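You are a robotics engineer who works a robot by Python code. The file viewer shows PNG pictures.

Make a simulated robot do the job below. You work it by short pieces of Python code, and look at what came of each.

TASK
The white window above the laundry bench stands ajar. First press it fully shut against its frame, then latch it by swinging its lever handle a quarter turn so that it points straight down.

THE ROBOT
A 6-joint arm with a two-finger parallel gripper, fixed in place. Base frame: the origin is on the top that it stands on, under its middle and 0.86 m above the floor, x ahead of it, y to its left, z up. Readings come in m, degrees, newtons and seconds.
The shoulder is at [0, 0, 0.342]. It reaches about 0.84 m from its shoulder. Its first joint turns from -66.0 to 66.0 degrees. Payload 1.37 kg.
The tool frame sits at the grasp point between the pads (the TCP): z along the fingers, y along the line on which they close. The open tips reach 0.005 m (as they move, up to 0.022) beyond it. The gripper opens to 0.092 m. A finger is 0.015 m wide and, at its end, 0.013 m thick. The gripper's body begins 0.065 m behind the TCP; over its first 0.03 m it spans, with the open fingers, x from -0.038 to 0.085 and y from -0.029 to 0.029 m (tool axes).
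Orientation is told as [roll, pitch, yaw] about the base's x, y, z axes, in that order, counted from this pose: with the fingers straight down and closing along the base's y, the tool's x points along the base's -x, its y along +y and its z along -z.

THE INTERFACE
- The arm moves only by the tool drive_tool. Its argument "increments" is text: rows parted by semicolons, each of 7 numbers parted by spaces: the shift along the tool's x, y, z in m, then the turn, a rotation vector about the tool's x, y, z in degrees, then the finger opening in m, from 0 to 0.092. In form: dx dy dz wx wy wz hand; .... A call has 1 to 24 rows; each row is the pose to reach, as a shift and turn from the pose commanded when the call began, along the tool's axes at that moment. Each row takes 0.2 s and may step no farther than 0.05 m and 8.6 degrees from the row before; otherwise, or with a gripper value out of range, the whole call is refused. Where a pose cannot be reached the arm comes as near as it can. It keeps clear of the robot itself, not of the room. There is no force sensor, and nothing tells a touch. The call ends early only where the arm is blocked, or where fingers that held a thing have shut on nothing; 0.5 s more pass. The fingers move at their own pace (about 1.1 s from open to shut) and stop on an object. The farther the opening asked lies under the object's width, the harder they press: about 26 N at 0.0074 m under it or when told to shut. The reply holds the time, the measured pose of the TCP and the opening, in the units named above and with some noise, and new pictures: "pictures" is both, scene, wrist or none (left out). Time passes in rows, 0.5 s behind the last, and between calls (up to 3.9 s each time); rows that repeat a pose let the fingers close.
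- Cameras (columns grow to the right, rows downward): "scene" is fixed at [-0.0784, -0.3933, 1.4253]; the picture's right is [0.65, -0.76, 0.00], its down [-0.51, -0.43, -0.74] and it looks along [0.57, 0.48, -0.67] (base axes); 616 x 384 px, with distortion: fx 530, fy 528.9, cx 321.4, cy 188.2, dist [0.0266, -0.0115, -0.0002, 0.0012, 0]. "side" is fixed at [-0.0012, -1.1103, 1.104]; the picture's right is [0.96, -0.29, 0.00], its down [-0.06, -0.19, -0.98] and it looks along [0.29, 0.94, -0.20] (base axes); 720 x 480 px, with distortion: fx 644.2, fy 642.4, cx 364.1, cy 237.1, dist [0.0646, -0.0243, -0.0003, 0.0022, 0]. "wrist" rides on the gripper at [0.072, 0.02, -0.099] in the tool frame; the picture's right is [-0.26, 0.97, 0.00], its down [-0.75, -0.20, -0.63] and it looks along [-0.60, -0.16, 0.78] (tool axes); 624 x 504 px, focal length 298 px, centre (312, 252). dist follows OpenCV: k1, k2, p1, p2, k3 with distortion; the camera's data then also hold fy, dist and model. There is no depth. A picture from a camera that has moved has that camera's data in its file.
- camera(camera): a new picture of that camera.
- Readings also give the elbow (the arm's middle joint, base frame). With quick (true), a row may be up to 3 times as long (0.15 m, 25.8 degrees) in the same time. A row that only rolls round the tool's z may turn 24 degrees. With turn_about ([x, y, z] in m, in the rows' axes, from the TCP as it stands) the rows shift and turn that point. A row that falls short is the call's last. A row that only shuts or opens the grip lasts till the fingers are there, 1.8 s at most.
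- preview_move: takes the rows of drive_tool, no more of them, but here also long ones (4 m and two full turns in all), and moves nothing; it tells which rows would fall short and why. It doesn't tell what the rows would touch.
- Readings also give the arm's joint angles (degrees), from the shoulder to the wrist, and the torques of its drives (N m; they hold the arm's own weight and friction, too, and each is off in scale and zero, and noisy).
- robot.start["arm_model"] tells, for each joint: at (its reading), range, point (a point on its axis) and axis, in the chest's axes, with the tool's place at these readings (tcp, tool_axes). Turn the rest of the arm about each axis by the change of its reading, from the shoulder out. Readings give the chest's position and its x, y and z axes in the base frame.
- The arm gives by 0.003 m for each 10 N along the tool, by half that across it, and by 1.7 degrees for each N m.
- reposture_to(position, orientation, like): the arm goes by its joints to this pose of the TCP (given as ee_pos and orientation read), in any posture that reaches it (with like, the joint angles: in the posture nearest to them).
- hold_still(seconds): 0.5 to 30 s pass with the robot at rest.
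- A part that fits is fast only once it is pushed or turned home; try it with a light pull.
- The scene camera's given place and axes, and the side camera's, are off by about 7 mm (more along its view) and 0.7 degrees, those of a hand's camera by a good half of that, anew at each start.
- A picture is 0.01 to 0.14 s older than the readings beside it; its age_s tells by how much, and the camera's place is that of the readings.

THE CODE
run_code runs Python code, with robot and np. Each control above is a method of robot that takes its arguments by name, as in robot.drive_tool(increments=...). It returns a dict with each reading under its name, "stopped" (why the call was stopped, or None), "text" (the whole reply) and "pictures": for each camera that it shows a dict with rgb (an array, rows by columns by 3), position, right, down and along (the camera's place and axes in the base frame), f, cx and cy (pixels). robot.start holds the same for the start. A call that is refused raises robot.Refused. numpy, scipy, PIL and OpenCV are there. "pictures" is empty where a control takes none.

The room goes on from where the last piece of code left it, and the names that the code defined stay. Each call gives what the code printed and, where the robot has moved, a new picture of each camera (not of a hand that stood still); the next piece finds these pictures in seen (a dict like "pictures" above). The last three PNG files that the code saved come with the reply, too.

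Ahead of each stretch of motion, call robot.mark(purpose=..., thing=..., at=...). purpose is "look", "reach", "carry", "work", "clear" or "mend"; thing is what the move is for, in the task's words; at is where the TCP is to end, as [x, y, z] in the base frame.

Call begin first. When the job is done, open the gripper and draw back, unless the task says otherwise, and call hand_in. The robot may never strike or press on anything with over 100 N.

Request:
begin()

```text
The code runs in /workdir/runs/start0.
clock: 0.0
ee_pos: [0.3316, 0.1113, 0.5508]
orientation: [0.0, 0.0, 0.0]
opening: 0.0922
joint angles: [-18.6, 6.7, 0.0, 79.3, 0.0, 94.1, 18.6]
joint torques: [-0.18, -6.4, 0.01, -3.87, 0.0, 0.06, -0.12]
elbow: [0.0692, 0.0231, 0.6934]
chest position: [-0.0002, -0.0005, 0.3413]
chest axes: [[1.0, 0.0, 0.0], [0.0, 1.0, 0.0], [0.0, 0.0, 1.0]]
at 0 s; pictures: scene, wrist, side
```

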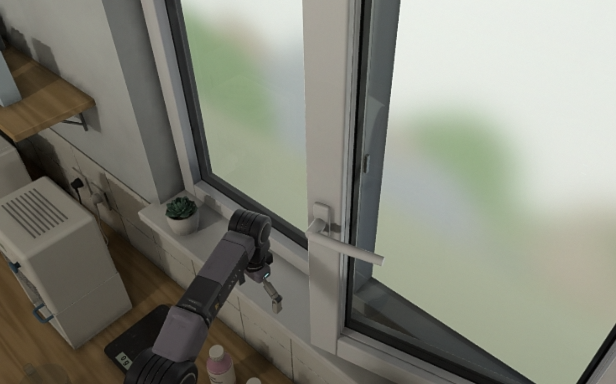

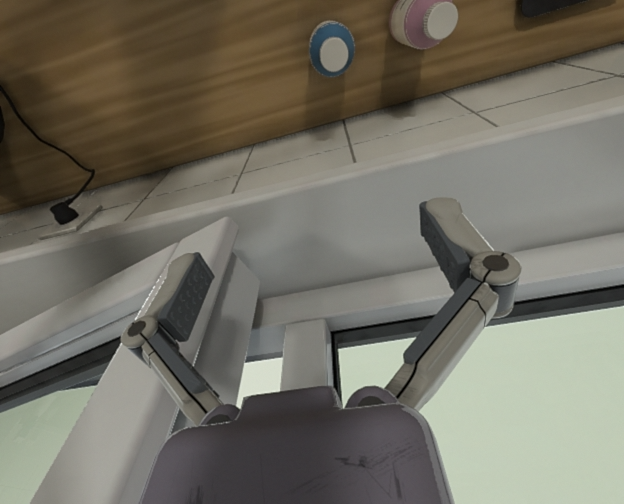

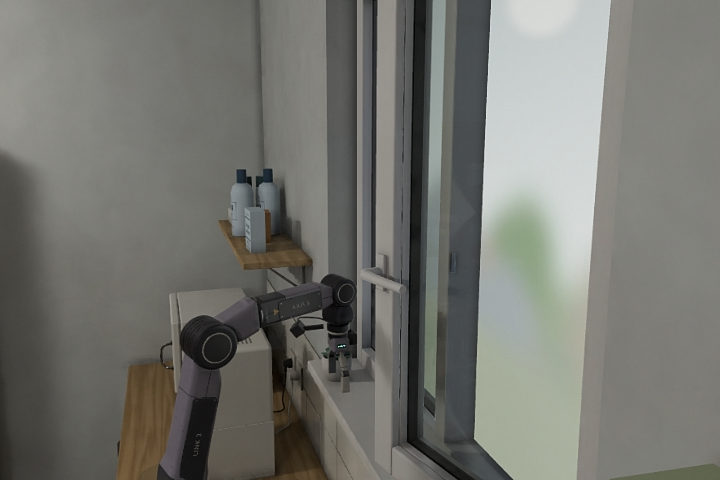

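```python
import json
from PIL import Image
s=robot.start
for k,v in s.items():
    if k!='pictures': print(k, v)
for k,p in s['pictures'].items():
    print(k,{a:(b if a!='rgb' else b.shape) for a,b in p.items()})
def crop(p,box,name,z=4):
    im=Image.fromarray(p['rgb']).crop(box)
    im=im.resize((im.width*z,im.height*z),Image.BICUBIC); im.save(name)
P=s['pictures']
crop(P['scene'],(0,0,616,384),'a.png',2)
crop(P['side'],(0,0,720,480),'b.png',2)
crop(P['wrist'],(0,0,624,504),'c.png',2)
```

```text
stopped None
text clock: 0.0
ee_pos: [0.3316, 0.1113, 0.5508]
orientation: [0.0, 0.0, 0.0]
opening: 0.0922
joint angles: [-18.6, 6.7, 0.0, 79.3, 0.0, 94.1, 18.6]
joint torques: [-0.18, -6.4, 0.01, -3.87, 0.0, 0.06, -0.12]
elbow: [0.0692, 0.0231, 0.6934]
chest position: [-0.0002, -0.0005, 0.3413]
chest axes: [[1.0, 0.0, 0.0], [0.0, 1.0, 0.0], [0.0, 0.0, 1.0]]
clock 0.0
ee_pos [0.3316, 0.1113, 0.5508]
orientation [0.0, 0.0, 0.0]
opening 0.0922
joint angles [-18.6, 6.7, 0.0, 79.3, 0.0, 94.1, 18.6]
joint torques [-0.18, -6.4, 0.01, -3.87, 0.0, 0.06, -0.12]
elbow [0.0692, 0.0231, 0.6934]
chest position [-0.0002, -0.0005, 0.3413]
chest axes [[1.0, 0.0, 0.0], [0.0, 1.0, 0.0], [0.0, 0.0, 1.0]]
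arm_model {'at': [-18.6, 6.67, 0.0, 79.26, 0.0, 94.06, 18.6], 'range': [[-64.0, 64.0], [-84.0, 118.0], [0.0, 0.0], [2.0, 147.0], [-164.0, 164.0], [-115.0, 115.0], [-172.0, 172.0]], 'point': [[0.0, 0.0, -0.122], [0.0, 0.0, 0.0], [0.0118, 0.004, 0.1068], [0.0682, 0.0229, 0.3524], [0.1513, 0.0509, 0.3892], [0.3323, 0.1119, 0.4028], [0.3323, 0.1119, 0.3348]], 'axis': [[0.0, 0.0, -1.0], [-0.319, 0.9477, 0.0], [0.0, 0.0, 0.0], [-0.319, 0.9477, 0.0], [0.9454, 0.3182, 0.0709], [-0.319, 0.9477, 0.0001], [0.0001, 0.0001, -1.0]], 'slides': [False, False, False, False, False, False, False], 'tcp': [0.3324, 0.1119, 0.2088], 'tool_axes': [[-1.0, 0.0, -0.0001], [0.0, 1.0, 0.0001], [0.0001, 0.0001, -1.0]]}
scene {'position': array([-0.0784, -0.3933,  1.4253]), 'right': array([ 0.6484, -0.7613,  0.    ]), 'down': array([-0.5097, -0.4341, -0.7428]), 'along': array([ 0.5655,  0.4816, -0.6695]), 'f': 530.0, 'cx': 321.4, 'cy': 188.2, 'fy': 528.9, 'dist': array([ 0.0266, -0.0115, -0.0002,  0.0012,  0.    ]), 'model': 'radial', 'age_s': 0.031, 'rgb': (384, 616, 3)}
wrist {'position': array([0.2598, 0.132 , 0.6491]), 'right': array([ 2.624e-01,  9.650e-01, -8.000e-04]), 'down': array([ 0.7532, -0.2043,  0.6253]), 'along': array([ 0.6033, -0.1646, -0.7803]), 'f': 297.5, 'cx': 312.0, 'cy': 252.0, 'age_s': 0.036, 'rgb': (504, 624, 3)}
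side {'position': array([-0.0012, -1.1103,  1.104 ]), 'right': array([ 0.9563, -0.2922,  0.    ]), 'down': array([-0.0581, -0.1903, -0.98  ]), 'along': array([ 0.2864,  0.9372, -0.199 ]), 'f': 644.2, 'cx': 364.1, 'cy': 237.1, 'fy': 642.4, 'dist': array([ 0.0646, -0.0243, -0.0003,  0.0022,  0.    ]), 'model': 'radial', 'age_s': 0.02, 'rgb': (480, 720, 3)}
at 0 s; pictures: a.png, b.png, c.png
```

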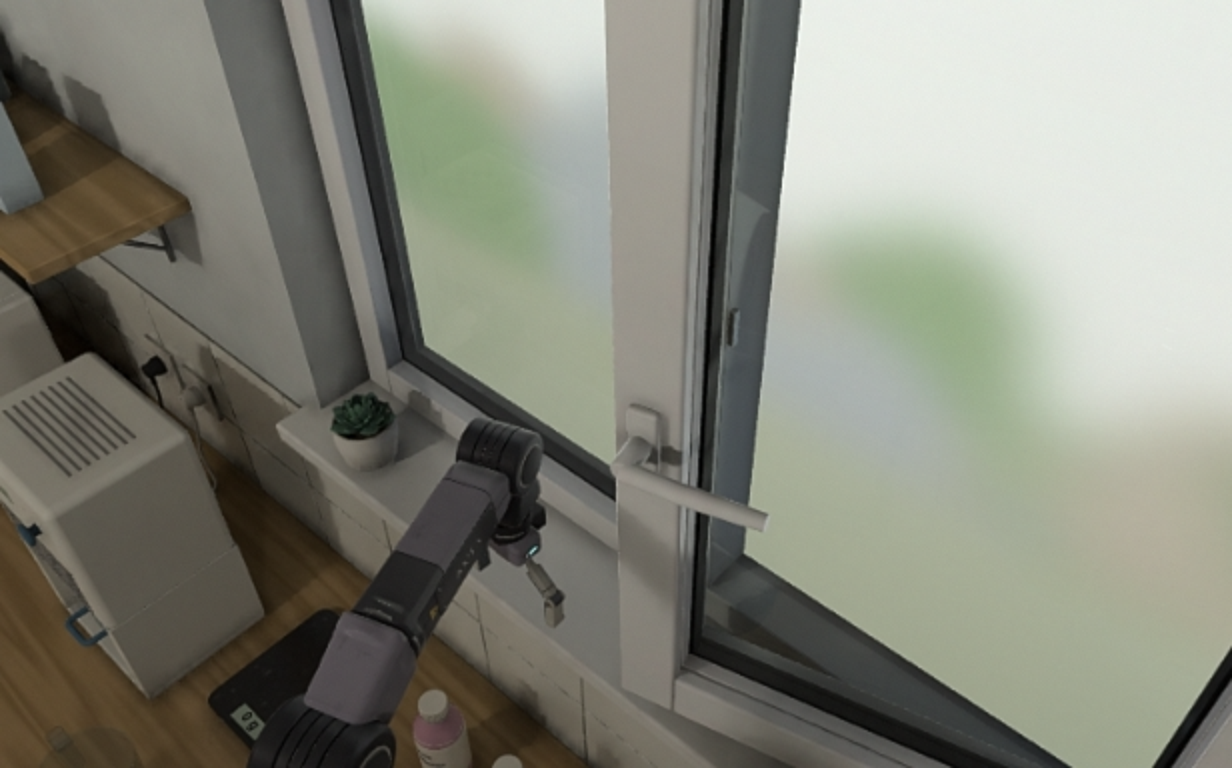

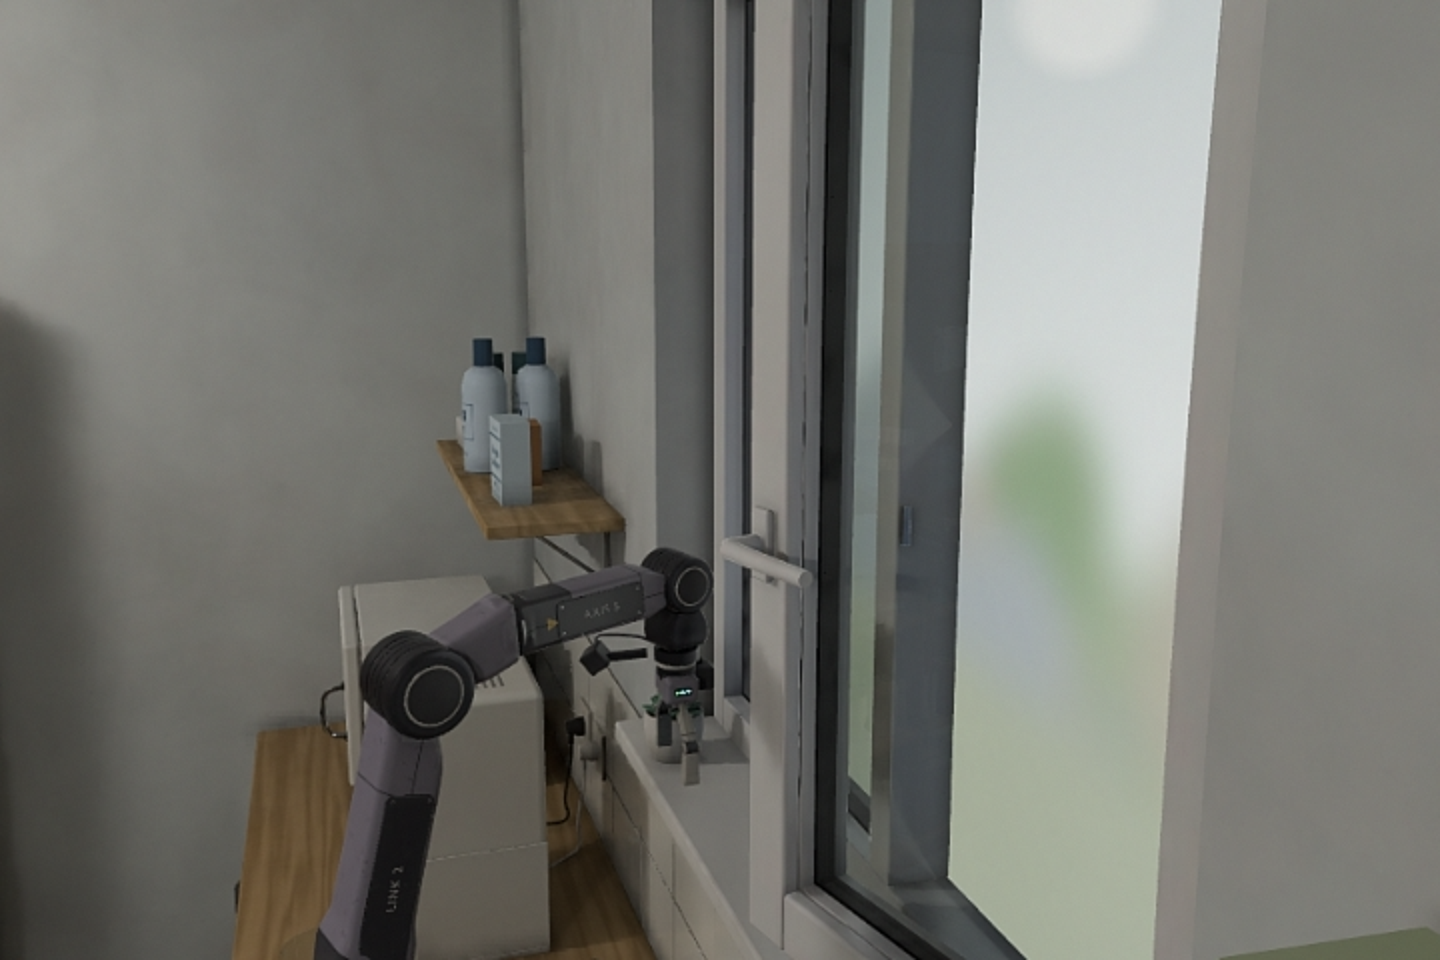

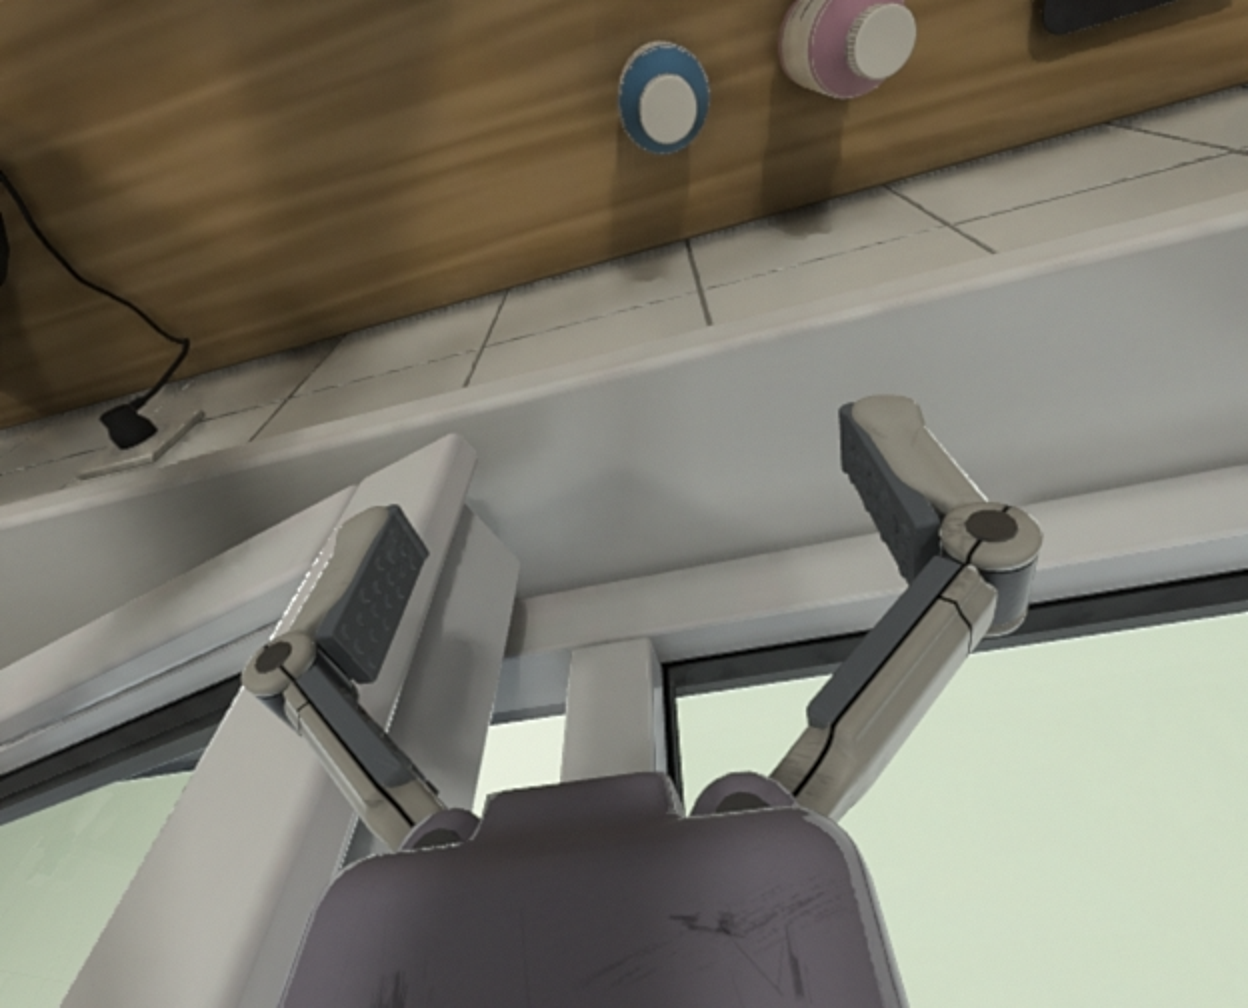

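```python
import cv2
from PIL import ImageDraw
from scipy.spatial.transform import Rotation as Rot
def K(p): return np.array([[p['f'],0,p['cx']],[0,p.get('fy',p['f']),p['cy']],[0,0,1.]])
def RR(p):
    M=np.array([p['right'],p['down'],p['along']]).T
    u,_,vt=np.linalg.svd(M); return u@vt
def ray(p,uv):
    d=np.array(p.get('dist',np.zeros(5)),float)
    n=cv2.undistortPoints(np.array([[uv]],float),K(p),d)[0,0]
    v=RR(p)@np.array([n[0],n[1],1]); return np.array(p['position']),v/np.linalg.norm(v)
def proj(p,X):
    X=np.atleast_2d(np.array(X,float)); c=(X-p['position'])@RR(p)
    d=np.array(p.get('dist',np.zeros(5)),float)
    return cv2.projectPoints(c,np.zeros(3),np.zeros(3),K(p),d)[0][:,0]
def tri(*obs):
    A=np.zeros((3,3));b=np.zeros(3);rs=[]
    for p,uv in obs:
        o,v=ray(p,uv);M=np.eye(3)-np.outer(v,v);A+=M;b+=M@o;rs.append((o,M))
    X=np.linalg.solve(A,b)
    return X.round(4),[round(float(np.linalg.norm(M@(X-o))),4) for o,M in rs]
def hit(p,uv,ax,val):
    o,v=ray(p,uv); return (o+v*(val-o[ax])/v[ax]).round(4)
def crop(p,box,name,z=6,step=10,gamma=1.0,marks=None):
    a=p['rgb'] if isinstance(p,dict) else p
    a=(255*(np.clip(a,0,255)/255.)**gamma).astype(np.uint8)
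    im=Image.fromarray(a).crop(box)
    im=im.resize((im.width*z,im.height*z),Image.BICUBIC)
    d=ImageDraw.Draw(im)
    for x in range((box[0]//step+1)*step,box[2],step):
        X=(x-box[0]+.5)*z; d.line([X,0,X,8],fill='yellow'); d.text((X+2,8),str(x),fill='yellow')
        for y in range((box[1]//step+1)*step,box[3],step):
            Y=(y-box[1]+.5)*z; d.point([X,Y],fill='red'); d.point([X+1,Y],fill='red')
    for y in range((box[1]//step+1)*step,box[3],step):
        Y=(y-box[1]+.5)*z; d.line([0,Y,8,Y],fill='yellow'); d.text((10,Y-5),str(y),fill='yellow')
    if marks is not None:
        for u,v in marks:
            X=(u-box[0]+.5)*z;Y=(v-box[1]+.5)*z; d.ellipse([X-3,Y-3,X+3,Y+3],outline='cyan')
    im.save(name)
def avg(cam,n=8):
    L=[robot.camera(camera=cam)['pictures'][cam] for _ in range(n)]
    p=dict(L[-1]); p['rgb']=np.mean([l['rgb'] for l in L],0).round().astype(np.uint8); return p
S0=avg('scene',4);D0=avg('side',4);W0=avg('wrist',2)
crop(S0,(240,180,400,370),'a.png',6)
crop(D0,(310,235,470,400),'b.png',7)
crop(D0,(300,360,540,480),'c.png',6)
```

```text
at 0 s; pictures: a.png, b.png, c.png
```

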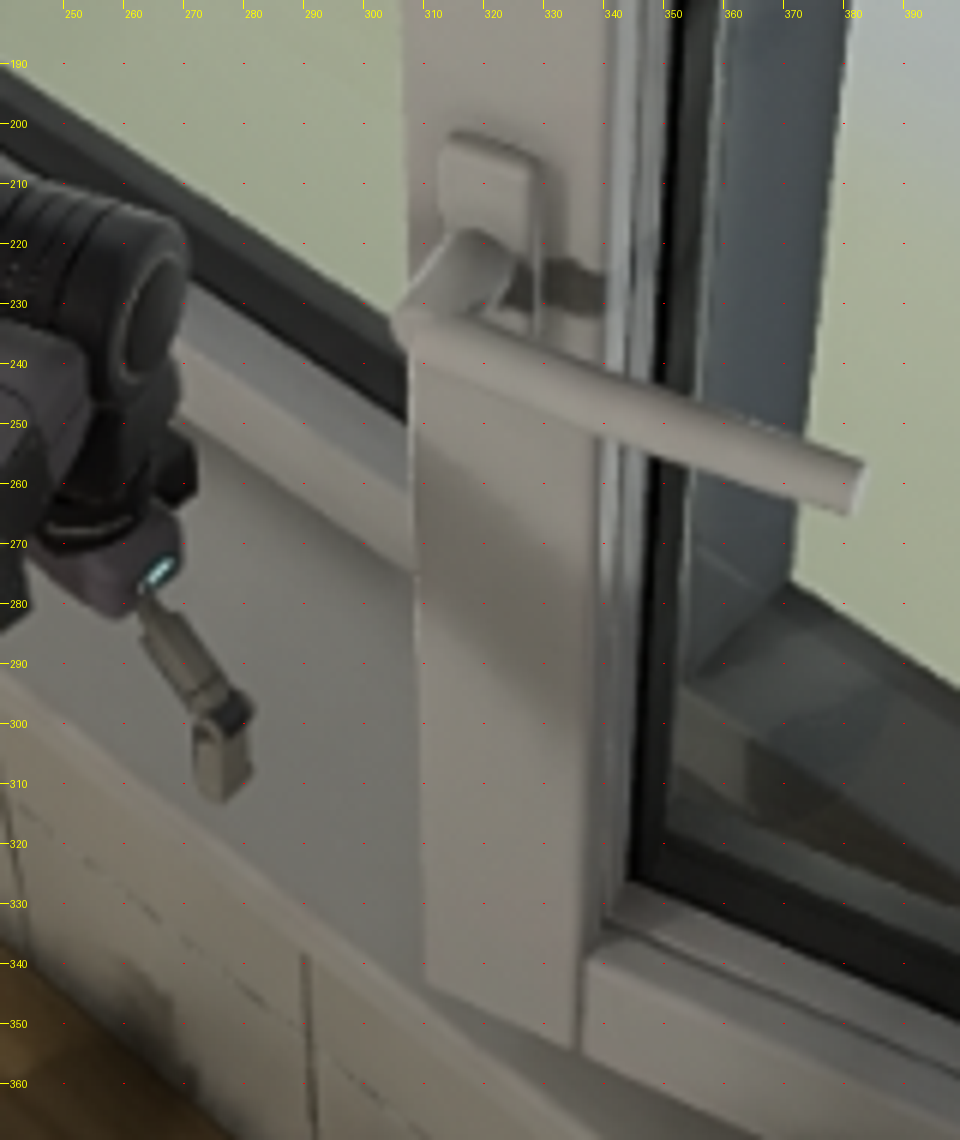

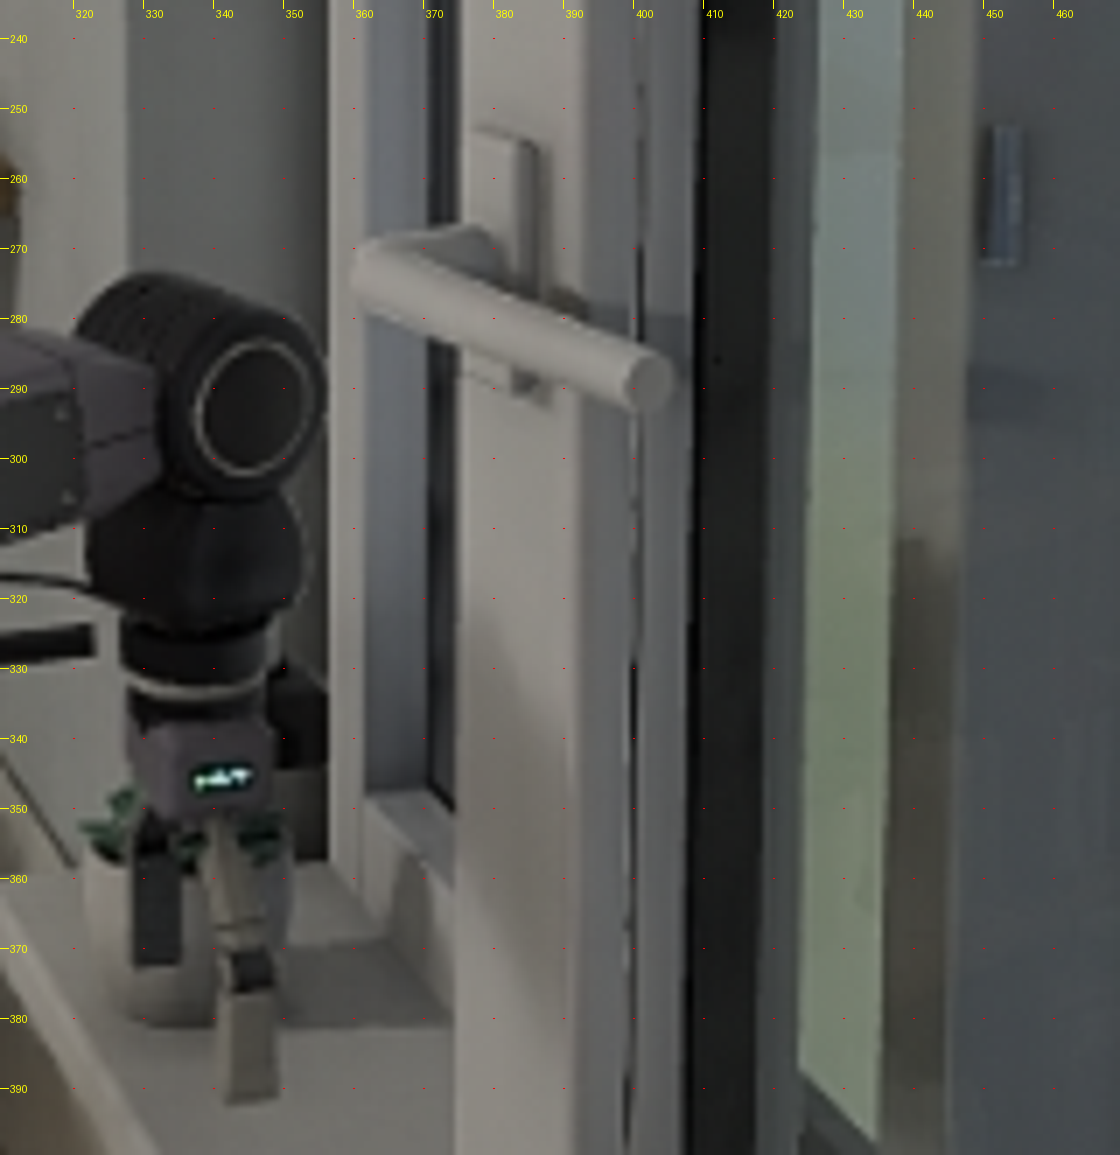

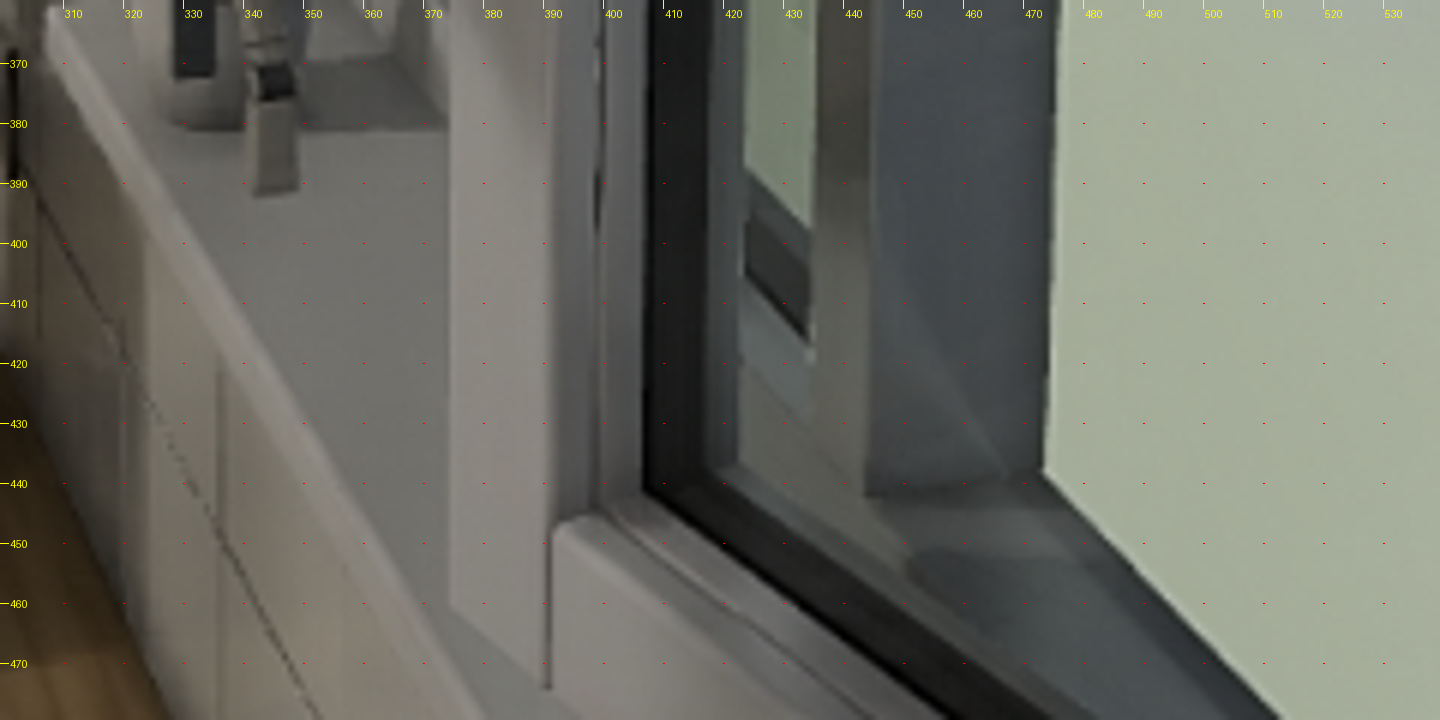

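```python
pts={
'lever tip':((382.3,261),(402,289.3)),
'lever elbow':((310,234.5),(364,274)),
'plate top right front':((327.5,208.5),(383.3,255)),
'sash bottom left':((310.3,343),(374.3,460)),
'sash stile bottom joint':((335.7,354.5),(390.7,474.3)),
'gasket corner':((343.8,326),(406.5,441.2)),
'mullion back bottom':((371.3,276),(473.4,438)),
'finger tip near':((276,312),(345.4,391.8)),
'keeper':((366.5,163.5),(453,262.5)),
'left frame corner':((194.5,185),(361.5,348)),
}
for k,(a,b) in pts.items(): print(k,tri((S0,a),(D0,b)))
tp=np.array([[.3316,.1113-.052,.5458],[.3316,.1113+.052,.5458],[.3323,.1119,.7441]])
print(proj(S0,tp),proj(D0,tp),proj(W0,tp))
crop(W0,(150,190,400,400),'a.png',5)
crop(S0,(120,140,300,300),'b.png',6)
crop(S0,(330,230,616,384),'c.png',5,gamma=0.7)
```

```text
lever tip (array([ 0.3727, -0.1244,  0.8037]), [0.0065, 0.0065])
lever elbow (array([ 0.3427, -0.0049,  0.8028]), [0.0071, 0.0071])
plate top right front (array([ 0.3779, -0.0113,  0.8384]), [0.0072, 0.0072])
sash bottom left (array([0.3786, 0.0353, 0.3983]), [0.009, 0.009])
sash stile bottom joint (array([ 0.3928, -0.0245,  0.3993]), [0.0088, 0.0088])
gasket corner (array([ 0.4273, -0.0173,  0.4598]), [0.0083, 0.0083])
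mullion back bottom (array([0.602 , 0.0377, 0.4121]), [0.0102, 0.0102])
finger tip near (array([0.3276, 0.0766, 0.5338]), [0.0066, 0.0066])
keeper (array([0.5402, 0.0324, 0.8038]), [0.0088, 0.0088])
left frame corner (array([0.5337, 0.6181, 0.4093]), [0.0166, 0.0166])
[[281.2106373  314.56467964]
 [244.48760699 286.75889863]
 [254.08348075 232.12223237]] [[352.50253713 388.05525649]
 [339.28876395 368.32740974]
 [345.34317743 286.4059359 ]] [[  199.83321198   261.48121101]
 [  435.03504937   209.63333007]
 [  316.90541755 -1045.21663649]]
at 0 s; pictures: a.png, b.png, c.png
```

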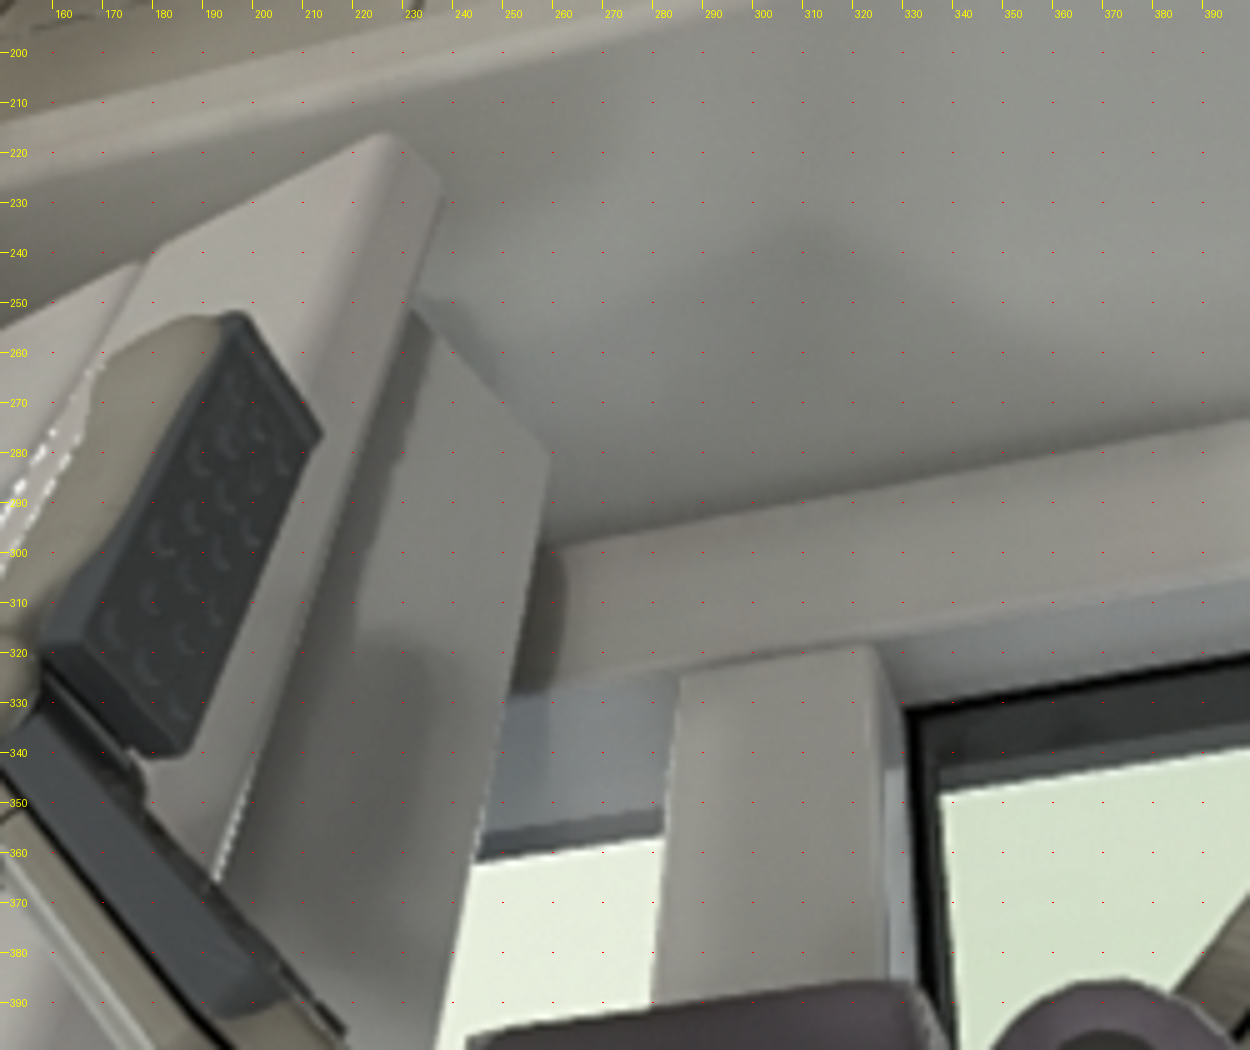

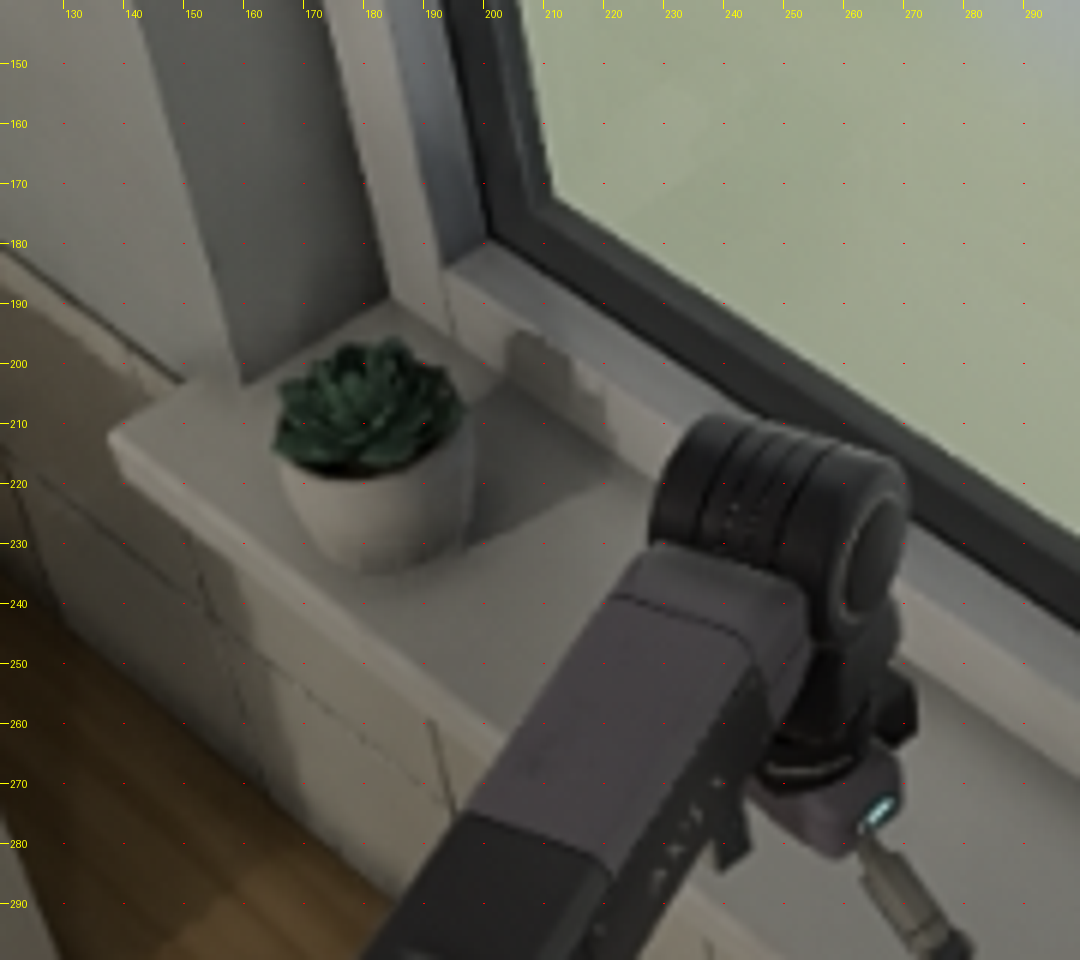

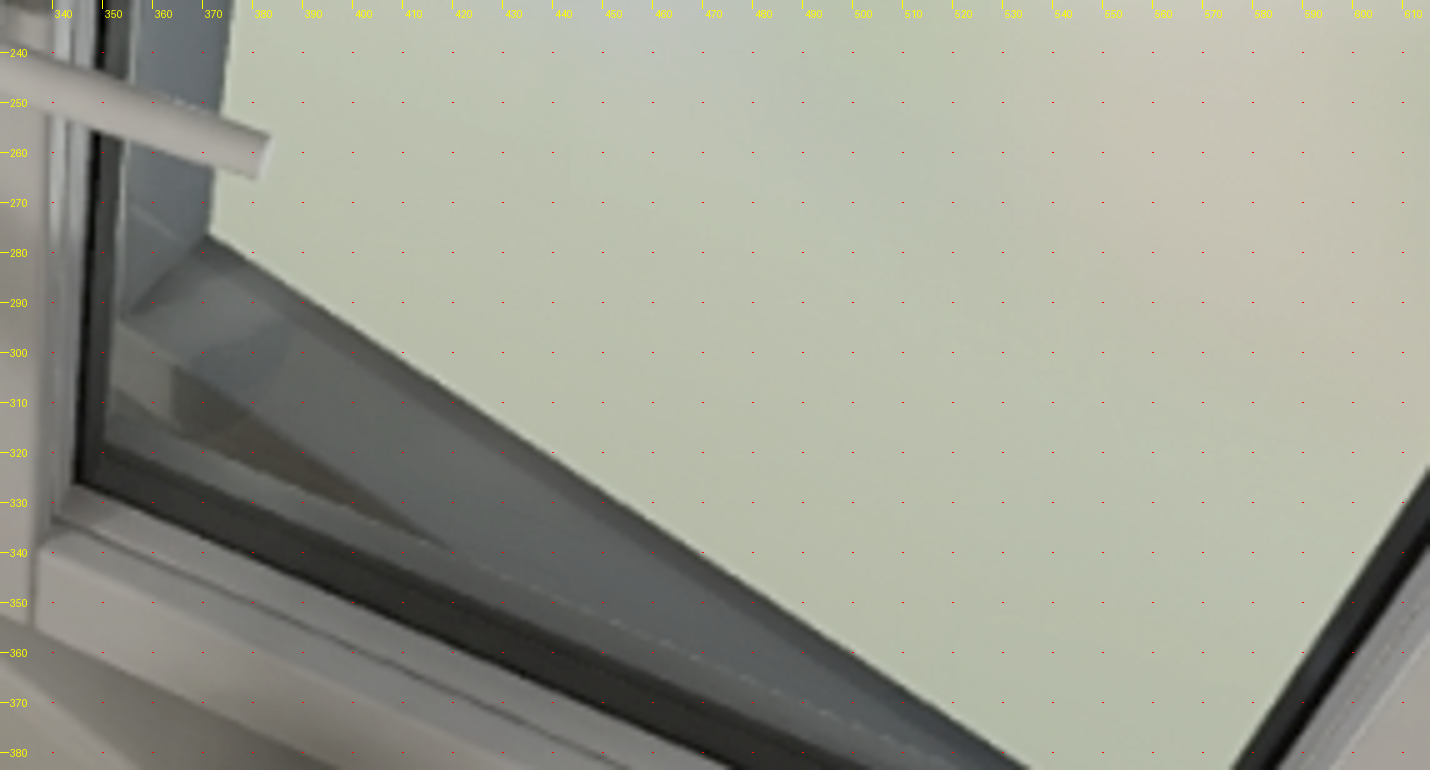

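```python
crop(D0,(170,270,360,400),'a.png',7,gamma=0.7)
crop(W0,(390,180,530,330),'b.png',7)
crop(S0,(110,280,300,384),'c.png',7,gamma=0.7)
```

```text
at 0 s; pictures: a.png, b.png, c.png
```

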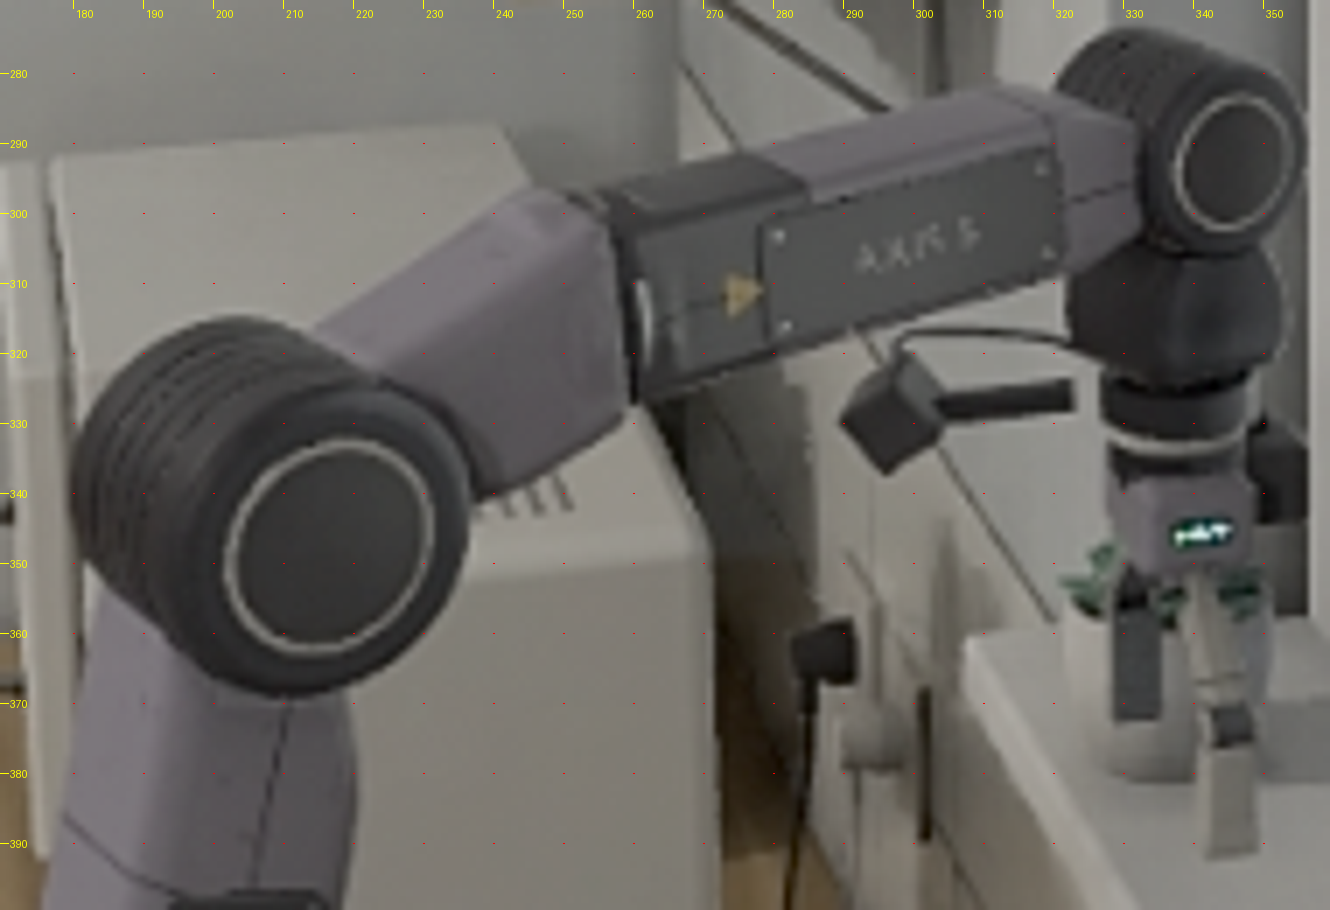

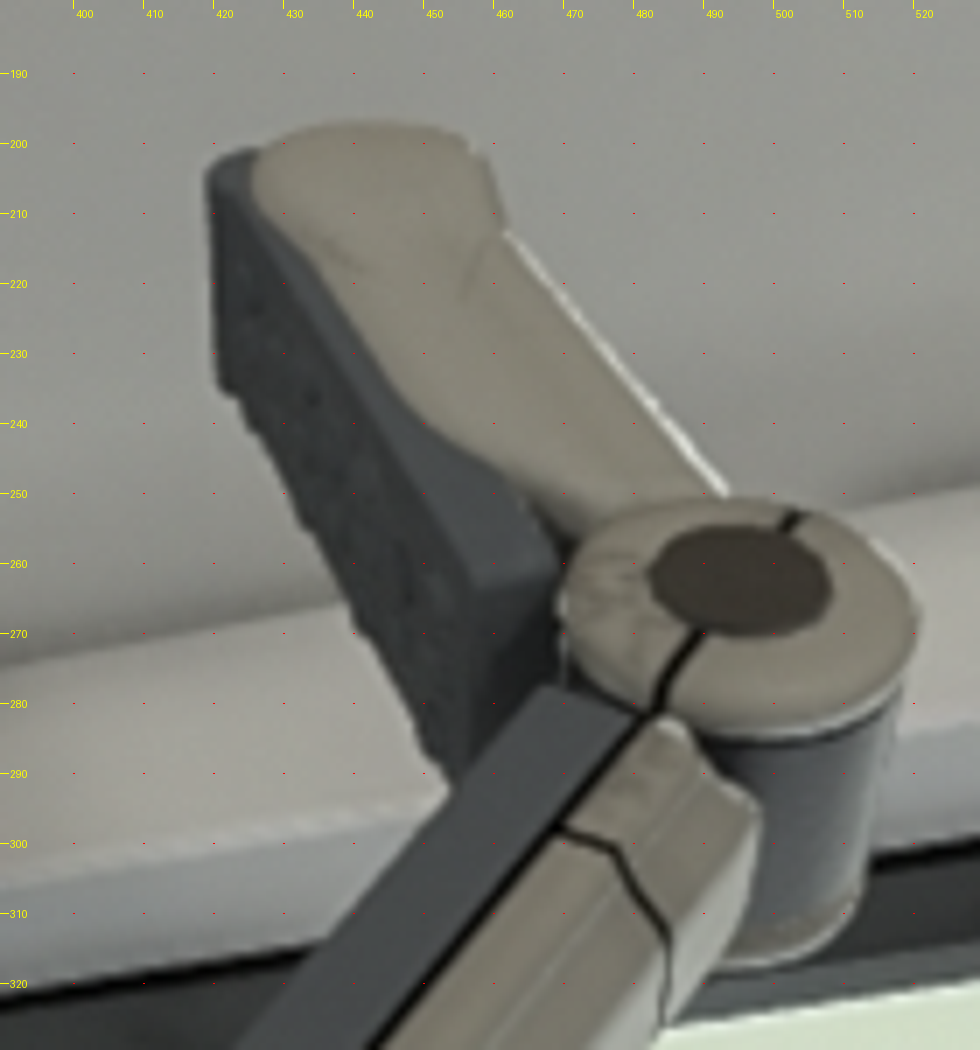

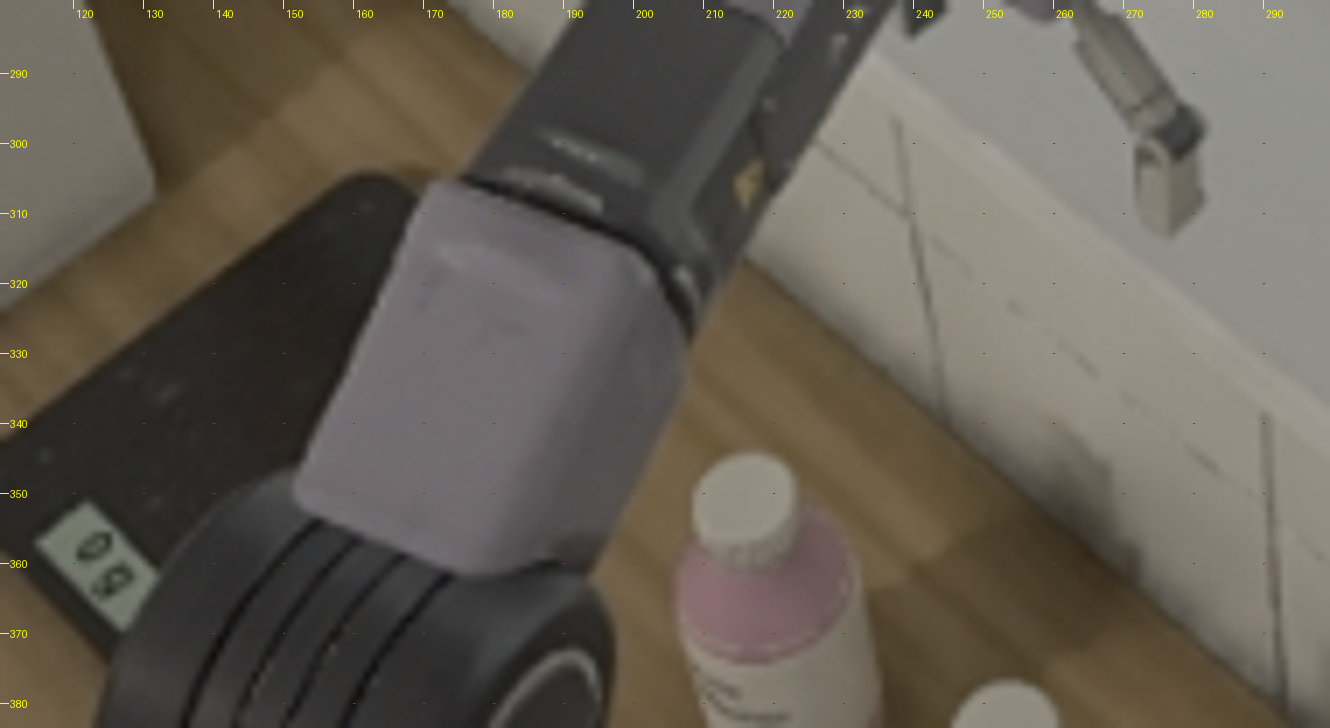

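```python
from scipy.optimize import least_squares
from scipy.ndimage import map_coordinates, gaussian_filter
def edge(p,a,b,w=2.5,n=25):
    g=gaussian_filter(p['rgb'].astype(float),(0.6,0.6,0))
    a=np.array(a,float);b=np.array(b,float);t=(b-a)/np.linalg.norm(b-a);nn=np.array([-t[1],t[0]])
    out=[]
    ss=np.arange(-w,w+.01,.1)
    for f in np.linspace(0,1,n):
        c=a+(b-a)*f
        def sm(o):
            q=c+np.outer(ss+o,nn); return np.array([map_coordinates(g[...,k],[q[:,1],q[:,0]],order=3,mode='nearest',prefilter=False) for k in range(3)])
        d=np.linalg.norm(sm(.5)-sm(-.5),axis=0); out.append(c+nn*ss[d.argmax()])
    out=np.array(out)
    f=np.linspace(0,1,n); off=(out-a)@nn; keep=np.ones(n,bool)
    for _ in range(4):
        co=np.polyfit(f[keep],off[keep],1); r=off-np.polyval(co,f); keep=abs(r)<max(.3,2*r[keep].std())
    return np.array([a+nn*np.polyval(co,0), b+nn*np.polyval(co,1)]), round(r[keep].std(),2), keep.sum()
LN={ # name:(dir, [(cam,a,b)])
'sashL':('z',[('S',(303,5),(307,190)),('D',(375,300),(374.3,450))]),
'mullB':('z',[('S',(400,5),(375,240)),('D',(491,5),(474,430)),('W',(282.5,359),(280,388))]),
'gask':('z',[('S',(362,5),(344.3,320)),('D',(414.5,5),(406.5,435))]),
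'reveal':('z',[('S',(141,5),(183,183)),('D',(357.5,5),(356.5,280))]),
'glassL':('z',[('S',(181.5,5),(210,165))]),
'frameB':('y',[('S',(376,279),(530,380)),('D',(476,441),(508,475)),('W',(247,362),(280,357))]),
'glassB':('y',[('S',(215,174.5),(300,230)),('W',(450,332),(620,307))]),
'gaskB':('y',[('S',(203,180),(243,207)),('W',(335,331),(420,317))]),
'bench':('y',[('W',(20,208),(600,48))]),
'sashG':('s',[('S',(350,328.5),(470,381)),('D',(409,443),(453,476))]),
'sashB':('s',[('S',(338,355.5),(395,381.5)),('W',(5,332),(170,245))]),
}
C={'S':S0,'D':D0,'W':W0}
LO={}
for k,(d,L) in LN.items():
    LO[k]=(d,[])
    for c,a,b in L:
        e,sd,n=edge(C[c],a,b); print(k,c,e.round(1).tolist(),sd,n); LO[k][1].append((c,e))
```

```text
sashL S [[302.0, 5.0], [306.7, 190.0]] 0.13 20
sashL D [[374.8, 300.0], [374.3, 450.0]] 0.08 23
mullB S [[399.5, 4.9], [375.1, 240.0]] 0.09 25
mullB D [[489.7, 4.9], [473.5, 430.0]] 0.26 24
mullB W [[282.4, 359.0], [279.6, 388.0]] 0.11 25
gask S [[360.6, 4.9], [344.1, 320.0]] 0.1 24
gask D [[413.1, 5.0], [406.0, 435.0]] 0.14 24
reveal S [[141.4, 4.9], [183.6, 182.9]] 0.08 25
reveal D [[356.5, 5.0], [356.5, 280.0]] 0.03 25
glassL S [[181.0, 5.1], [210.5, 164.9]] 0.07 25
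frameB S [[375.9, 279.1], [530.1, 379.8]] 0.05 25
frameB D [[476.0, 441.0], [508.4, 474.6]] 0.06 25
frameB W [[247.0, 361.9], [280.0, 357.1]] 0.08 25
glassB S [[215.1, 174.3], [300.2, 229.7]] 0.06 25
glassB W [[449.9, 331.6], [619.8, 305.9]] 0.11 20
gaskB S [[202.7, 180.4], [242.8, 207.2]] 0.06 25
gaskB W [[334.9, 330.4], [419.9, 316.6]] 0.05 25
bench W [[20.5, 209.7], [600.2, 48.6]] 0.21 18
sashG S [[350.0, 328.6], [470.0, 380.9]] 0.07 25
sashG D [[408.9, 443.2], [452.9, 476.2]] 0.04 25
sashB S [[337.8, 355.9], [394.7, 382.1]] 0.08 25
sashB W [[4.9, 331.8], [170.0, 244.9]] 0.07 24
at 0 s; pictures: none, as the robot has not moved
```

```python
def adj(p,x):
    q=dict(p); R=Rot.from_rotvec(np.radians(x[3:6])).as_matrix()@RR(p)
    q['position']=p['position']+x[:3]; q['right'],q['down'],q['along']=R.T; return q
PT={k:[('S',a),('D',b)] for k,(a,b) in pts.items() if k not in('finger tip near',)}
PT['left frame corner']=[('S',(193.7,184.5)),('D',(361.5,348))]
PT['sash stile bottom joint'].append(('W',(177.5,241.5)))
PT['mullion back bottom'].append(('W',(282.5,356.7)))
PT['mullion front bottom']=[('S',(353,293)),('D',(443.7,442)),('W',(285.5,324))]
PT['display']=[('S',(266,274.6)),('D',(341.3,345.7))]
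PT['tri']=[('S',(216.4,306)),('D',(275.3,311.5))]
PT['screw']=[('S',(219.4,294.4)),('D',(280.8,303.1))]
PT['pinkcap']=[('S',(216,351)),('W',(443,21))]
PT['sillcorner']=[('S',(137.8,211.5)),('D',(307.5,361))]
PT['revealcorner']=[('S',(184.5,189)),('D',(356.5,357.4))]
names=list(PT); X0=np.array([tri(*[(C[c],uv) for c,uv in PT[k]])[0] for k in names])
ln=list(LO)
ax=np.array([-0.319,0.9477,0]); tcp=np.array([.332,.1116,.5508])
def lineres(cam,e,P0,d):
    r=[]
    n=np.cross(P0-cam['position'],d);n/=np.linalg.norm(n)
    for uv in e:
        o,v=ray(cam,uv); r.append(n@v*cam['f'])
    return r
L0={'sashL':(.38,.035),'mullB':(.6,.04),'gask':(.43,-.02),'reveal':(.53,.65),'glassL':(.6,.6),'frameB':(.6,.41),'glassB':(.6,.41),'gaskB':(.56,.41),'bench':(.44,0),'sashG':(.42,.46),'sashB':(.39,.4)}
def unpack(x):
    cams={c:adj(C[c],x[6*i:6*i+6]) for i,c in enumerate('SDW')}
    o=18; X=x[o:o+3*len(names)].reshape(-1,3); o+=3*len(names)
    Ls=x[o:o+2*len(ln)].reshape(-1,2); o+=2*len(ln)
    return cams,X,Ls,x[o:]
def res(x):
    cams,X,Ls,(ow,oe,yaw,sa)=unpack(x); r=[]
    for i,(sp,sr) in enumerate([(.006,.55),(.006,.55),(.003,.3)]):
        r+=list(x[6*i:6*i+3]/sp)+list(x[6*i+3:6*i+6]/sr)
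    for k,Xi in zip(names,X):
        for c,uv in PT[k]: r+=list((proj(cams[c],Xi)[0]-uv)/.7)
    wr=np.array([.3323,.1119,.7445])-ow*ax; el=np.array([.0685,.023,.694])-oe*ax
    for c,Xi,uv,sg in [('S',wr,(264.6,232.7),.8),('D',wr,(345.7,292.8),.6),('D',el,(216.5,347.6),.6),
        ('D',tcp+[0,.046,-.005],(332,372.3),.8),('D',tcp+[0,-.057,-.004],(345.4,391.8),1),('S',tcp+[0,-.056,-.004],(278.5,311),1.5),
        ('W',tcp+[-.0075,-.046,-.005],(198,251),2),('W',tcp+[.0075,-.046,-.005],(214,276.5),2),('W',tcp+[-.0075,.046,-.005],(418.5,203),2),('W',tcp+[.0075,.046,-.005],(420.5,235),2)]:
        r+=list((proj(cams[c],Xi)[0]-uv)/sg)
    for k,l in zip(ln,Ls):
        d,obs=LO[k]
        if d=='z': P0=np.array([l[0],l[1],0]);dv=np.array([0,0,1.])
        else:
            a=np.radians(yaw if d=='y' else sa); P0=np.array([l[0],0,l[1]]);dv=np.array([-np.sin(a),np.cos(a),0])
        for c,e in obs: r+=[v/.4 for v in lineres(cams[c],e,P0,dv)]
        r+=list((l-L0[k])/.3)
    r.append(Ls[ln.index('bench')][1]/.002)
    r+=[(ow-.035)/.015,(oe-.045)/.015,yaw/5]
    return np.array(r)
x0=np.r_[np.zeros(18),X0.ravel(),np.array([L0[k] for k in ln]).ravel(),.035,.045,0,14]
sol=least_squares(res,x0,loss='soft_l1',x_scale='jac')
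cams,X,Ls,ex=unpack(sol.x)
np.set_printoptions(suppress=True,precision=4,linewidth=150)
print(sol.x[:18].reshape(3,6),ex,sol.cost)
for k,Xi in zip(names,X): print(k,Xi,[(proj(cams[c],Xi)[0]-uv).round(1) for c,uv in PT[k]])
for k,l in zip(ln,Ls): print(k,l)
print(res(sol.x).round(1))
```

```text
[[ 0.0084 -0.0126  0.0002 -0.3326  0.3889  0.2144]
 [-0.0012  0.0029  0.0015  0.1143 -0.1851 -0.8108]
 [-0.0006  0.0015 -0.0044 -0.0207 -0.5951  0.1449]] [ 0.0338  0.0365 -0.1162 13.8734] 37.23821082509918
lever tip [ 0.3749 -0.1432  0.8106] [array([-0.3,  0.3]), array([ 0.4, -0.2])]
lever elbow [ 0.3459 -0.0253  0.8094] [array([-0.1,  0.1]), array([ 0.1, -0.1])]
plate top right front [ 0.381 -0.031  0.844] [array([-0.1,  0.2]), array([ 0.2, -0.1])]
sash bottom left [0.3791 0.0105 0.4145] [array([ 0.1, -0.1]), array([-0.2,  0.1])]
sash stile bottom joint [ 0.3969 -0.0413  0.4098] [array([-1.3, -1.8]), array([0.8, 0.4]), array([-0.3, -0.1])]
gasket corner [ 0.4272 -0.0403  0.4739] [array([ 0.1, -0.1]), array([-0.1,  0.1])]
mullion back bottom [0.5918 0.0052 0.4299] [array([1. , 3.1]), array([-1.4,  0.4]), array([0.7, 0.8])]
keeper [0.5423 0.0127 0.8088] [array([-0.3,  0.4]), array([ 0.4, -0.3])]
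left frame corner [0.5387 0.5938 0.4174] [array([-0.2,  0.3]), array([ 0.3, -0.2])]
mullion front bottom [0.538  0.025  0.4194] [array([-1.7, -1.4]), array([0.4, 0.2]), array([-0.4, -0.1])]
display [0.3323 0.0767 0.6365] [array([-0.4,  0.4]), array([ 0.7, -0.3])]
tri [0.1905 0.0315 0.7351] [array([ 0.3, -0.3]), array([-0.6,  0.2])]
screw [0.2022 0.0353 0.7492] [array([ 0.2, -0.2]), array([-0.4,  0.1])]
pinkcap [0.3177 0.3008 0.1392] [array([-0.3,  0. ]), array([-0.1,  0.1])]
sillcorner [0.3965 0.6795 0.3612] [array([-0.3,  0.3]), array([ 0.4, -0.2])]
revealcorner [0.5399 0.6495 0.3665] [array([-0.1,  0.1]), array([ 0.1, -0.1])]
sashL [0.3789 0.0097]
mullB [0.5915 0.0044]
gask [ 0.4255 -0.0417]
reveal [0.5357 0.6377]
glassL [0.608  0.5946]
frameB [0.6019 0.422 ]
glassB [0.6047 0.4206]
gaskB [0.5642 0.4211]
bench [0.4469 0.    ]
sashG [0.416  0.4751]
sashB [0.3972 0.3833]
[ 1.4 -2.1  0.  -0.6  0.7  0.4 -0.2  0.5  0.2  0.2 -0.3 -1.5 -0.2  0.5 -1.5 -0.1 -2.   0.5 -0.4  0.4  0.6 -0.3 -0.1  0.1  0.1 -0.1 -0.2  0.2  0.3
 -0.2  0.2 -0.2 -0.2  0.1 -1.9 -2.6  1.1  0.6 -0.4 -0.2  0.1 -0.1 -0.2  0.1  1.5  4.4 -2.   0.6  1.   1.1 -0.4  0.5  0.6 -0.5 -0.3  0.4  0.5 -0.2
 -2.5 -2.   0.6  0.4 -0.5 -0.2 -0.6  0.6  1.  -0.4  0.4 -0.4 -0.8  0.3  0.3 -0.3 -0.5  0.2 -0.5  0.  -0.1  0.1 -0.4  0.4  0.6 -0.2 -0.1  0.1  0.2
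 -0.1 -0.4 -1.3  1.4  0.1  0.2 -0.1 -0.3  0.2 -0.4 -0.1 -1.4 -1.1  0.1  0.4  0.1 -0.2 -0.3 -0.2 -0.5 -0.7  0.  -0.  -0.3  0.3 -0.  -0.1 -4.9 -3.7
  1.5  2.6  0.   0.9 -0.  -0.1  0.3 -0.5 -0.1  0.1 -0.  -0.1  0.3 -0.4 -0.2  0.2  0.  -0.   0.2 -0.3  0.  -0.   0.6 -0.4 -0.2 -0.  -0.1  0.2  0.
  0.   0.4 -0.4 -0.   0.   0.   0.   0.1 -0.1  0.  -0.   0.   0.   0.3 -0.2  0.   0.   0.3 -0.3 -0.1  0.1 -0.   0.1  0.2 -0.2  0.2 -0.1  0.  -0.1
  0.  -0.1 -0.6 -0. ]
at 0 s; pictures: none, as the robot has not moved
```

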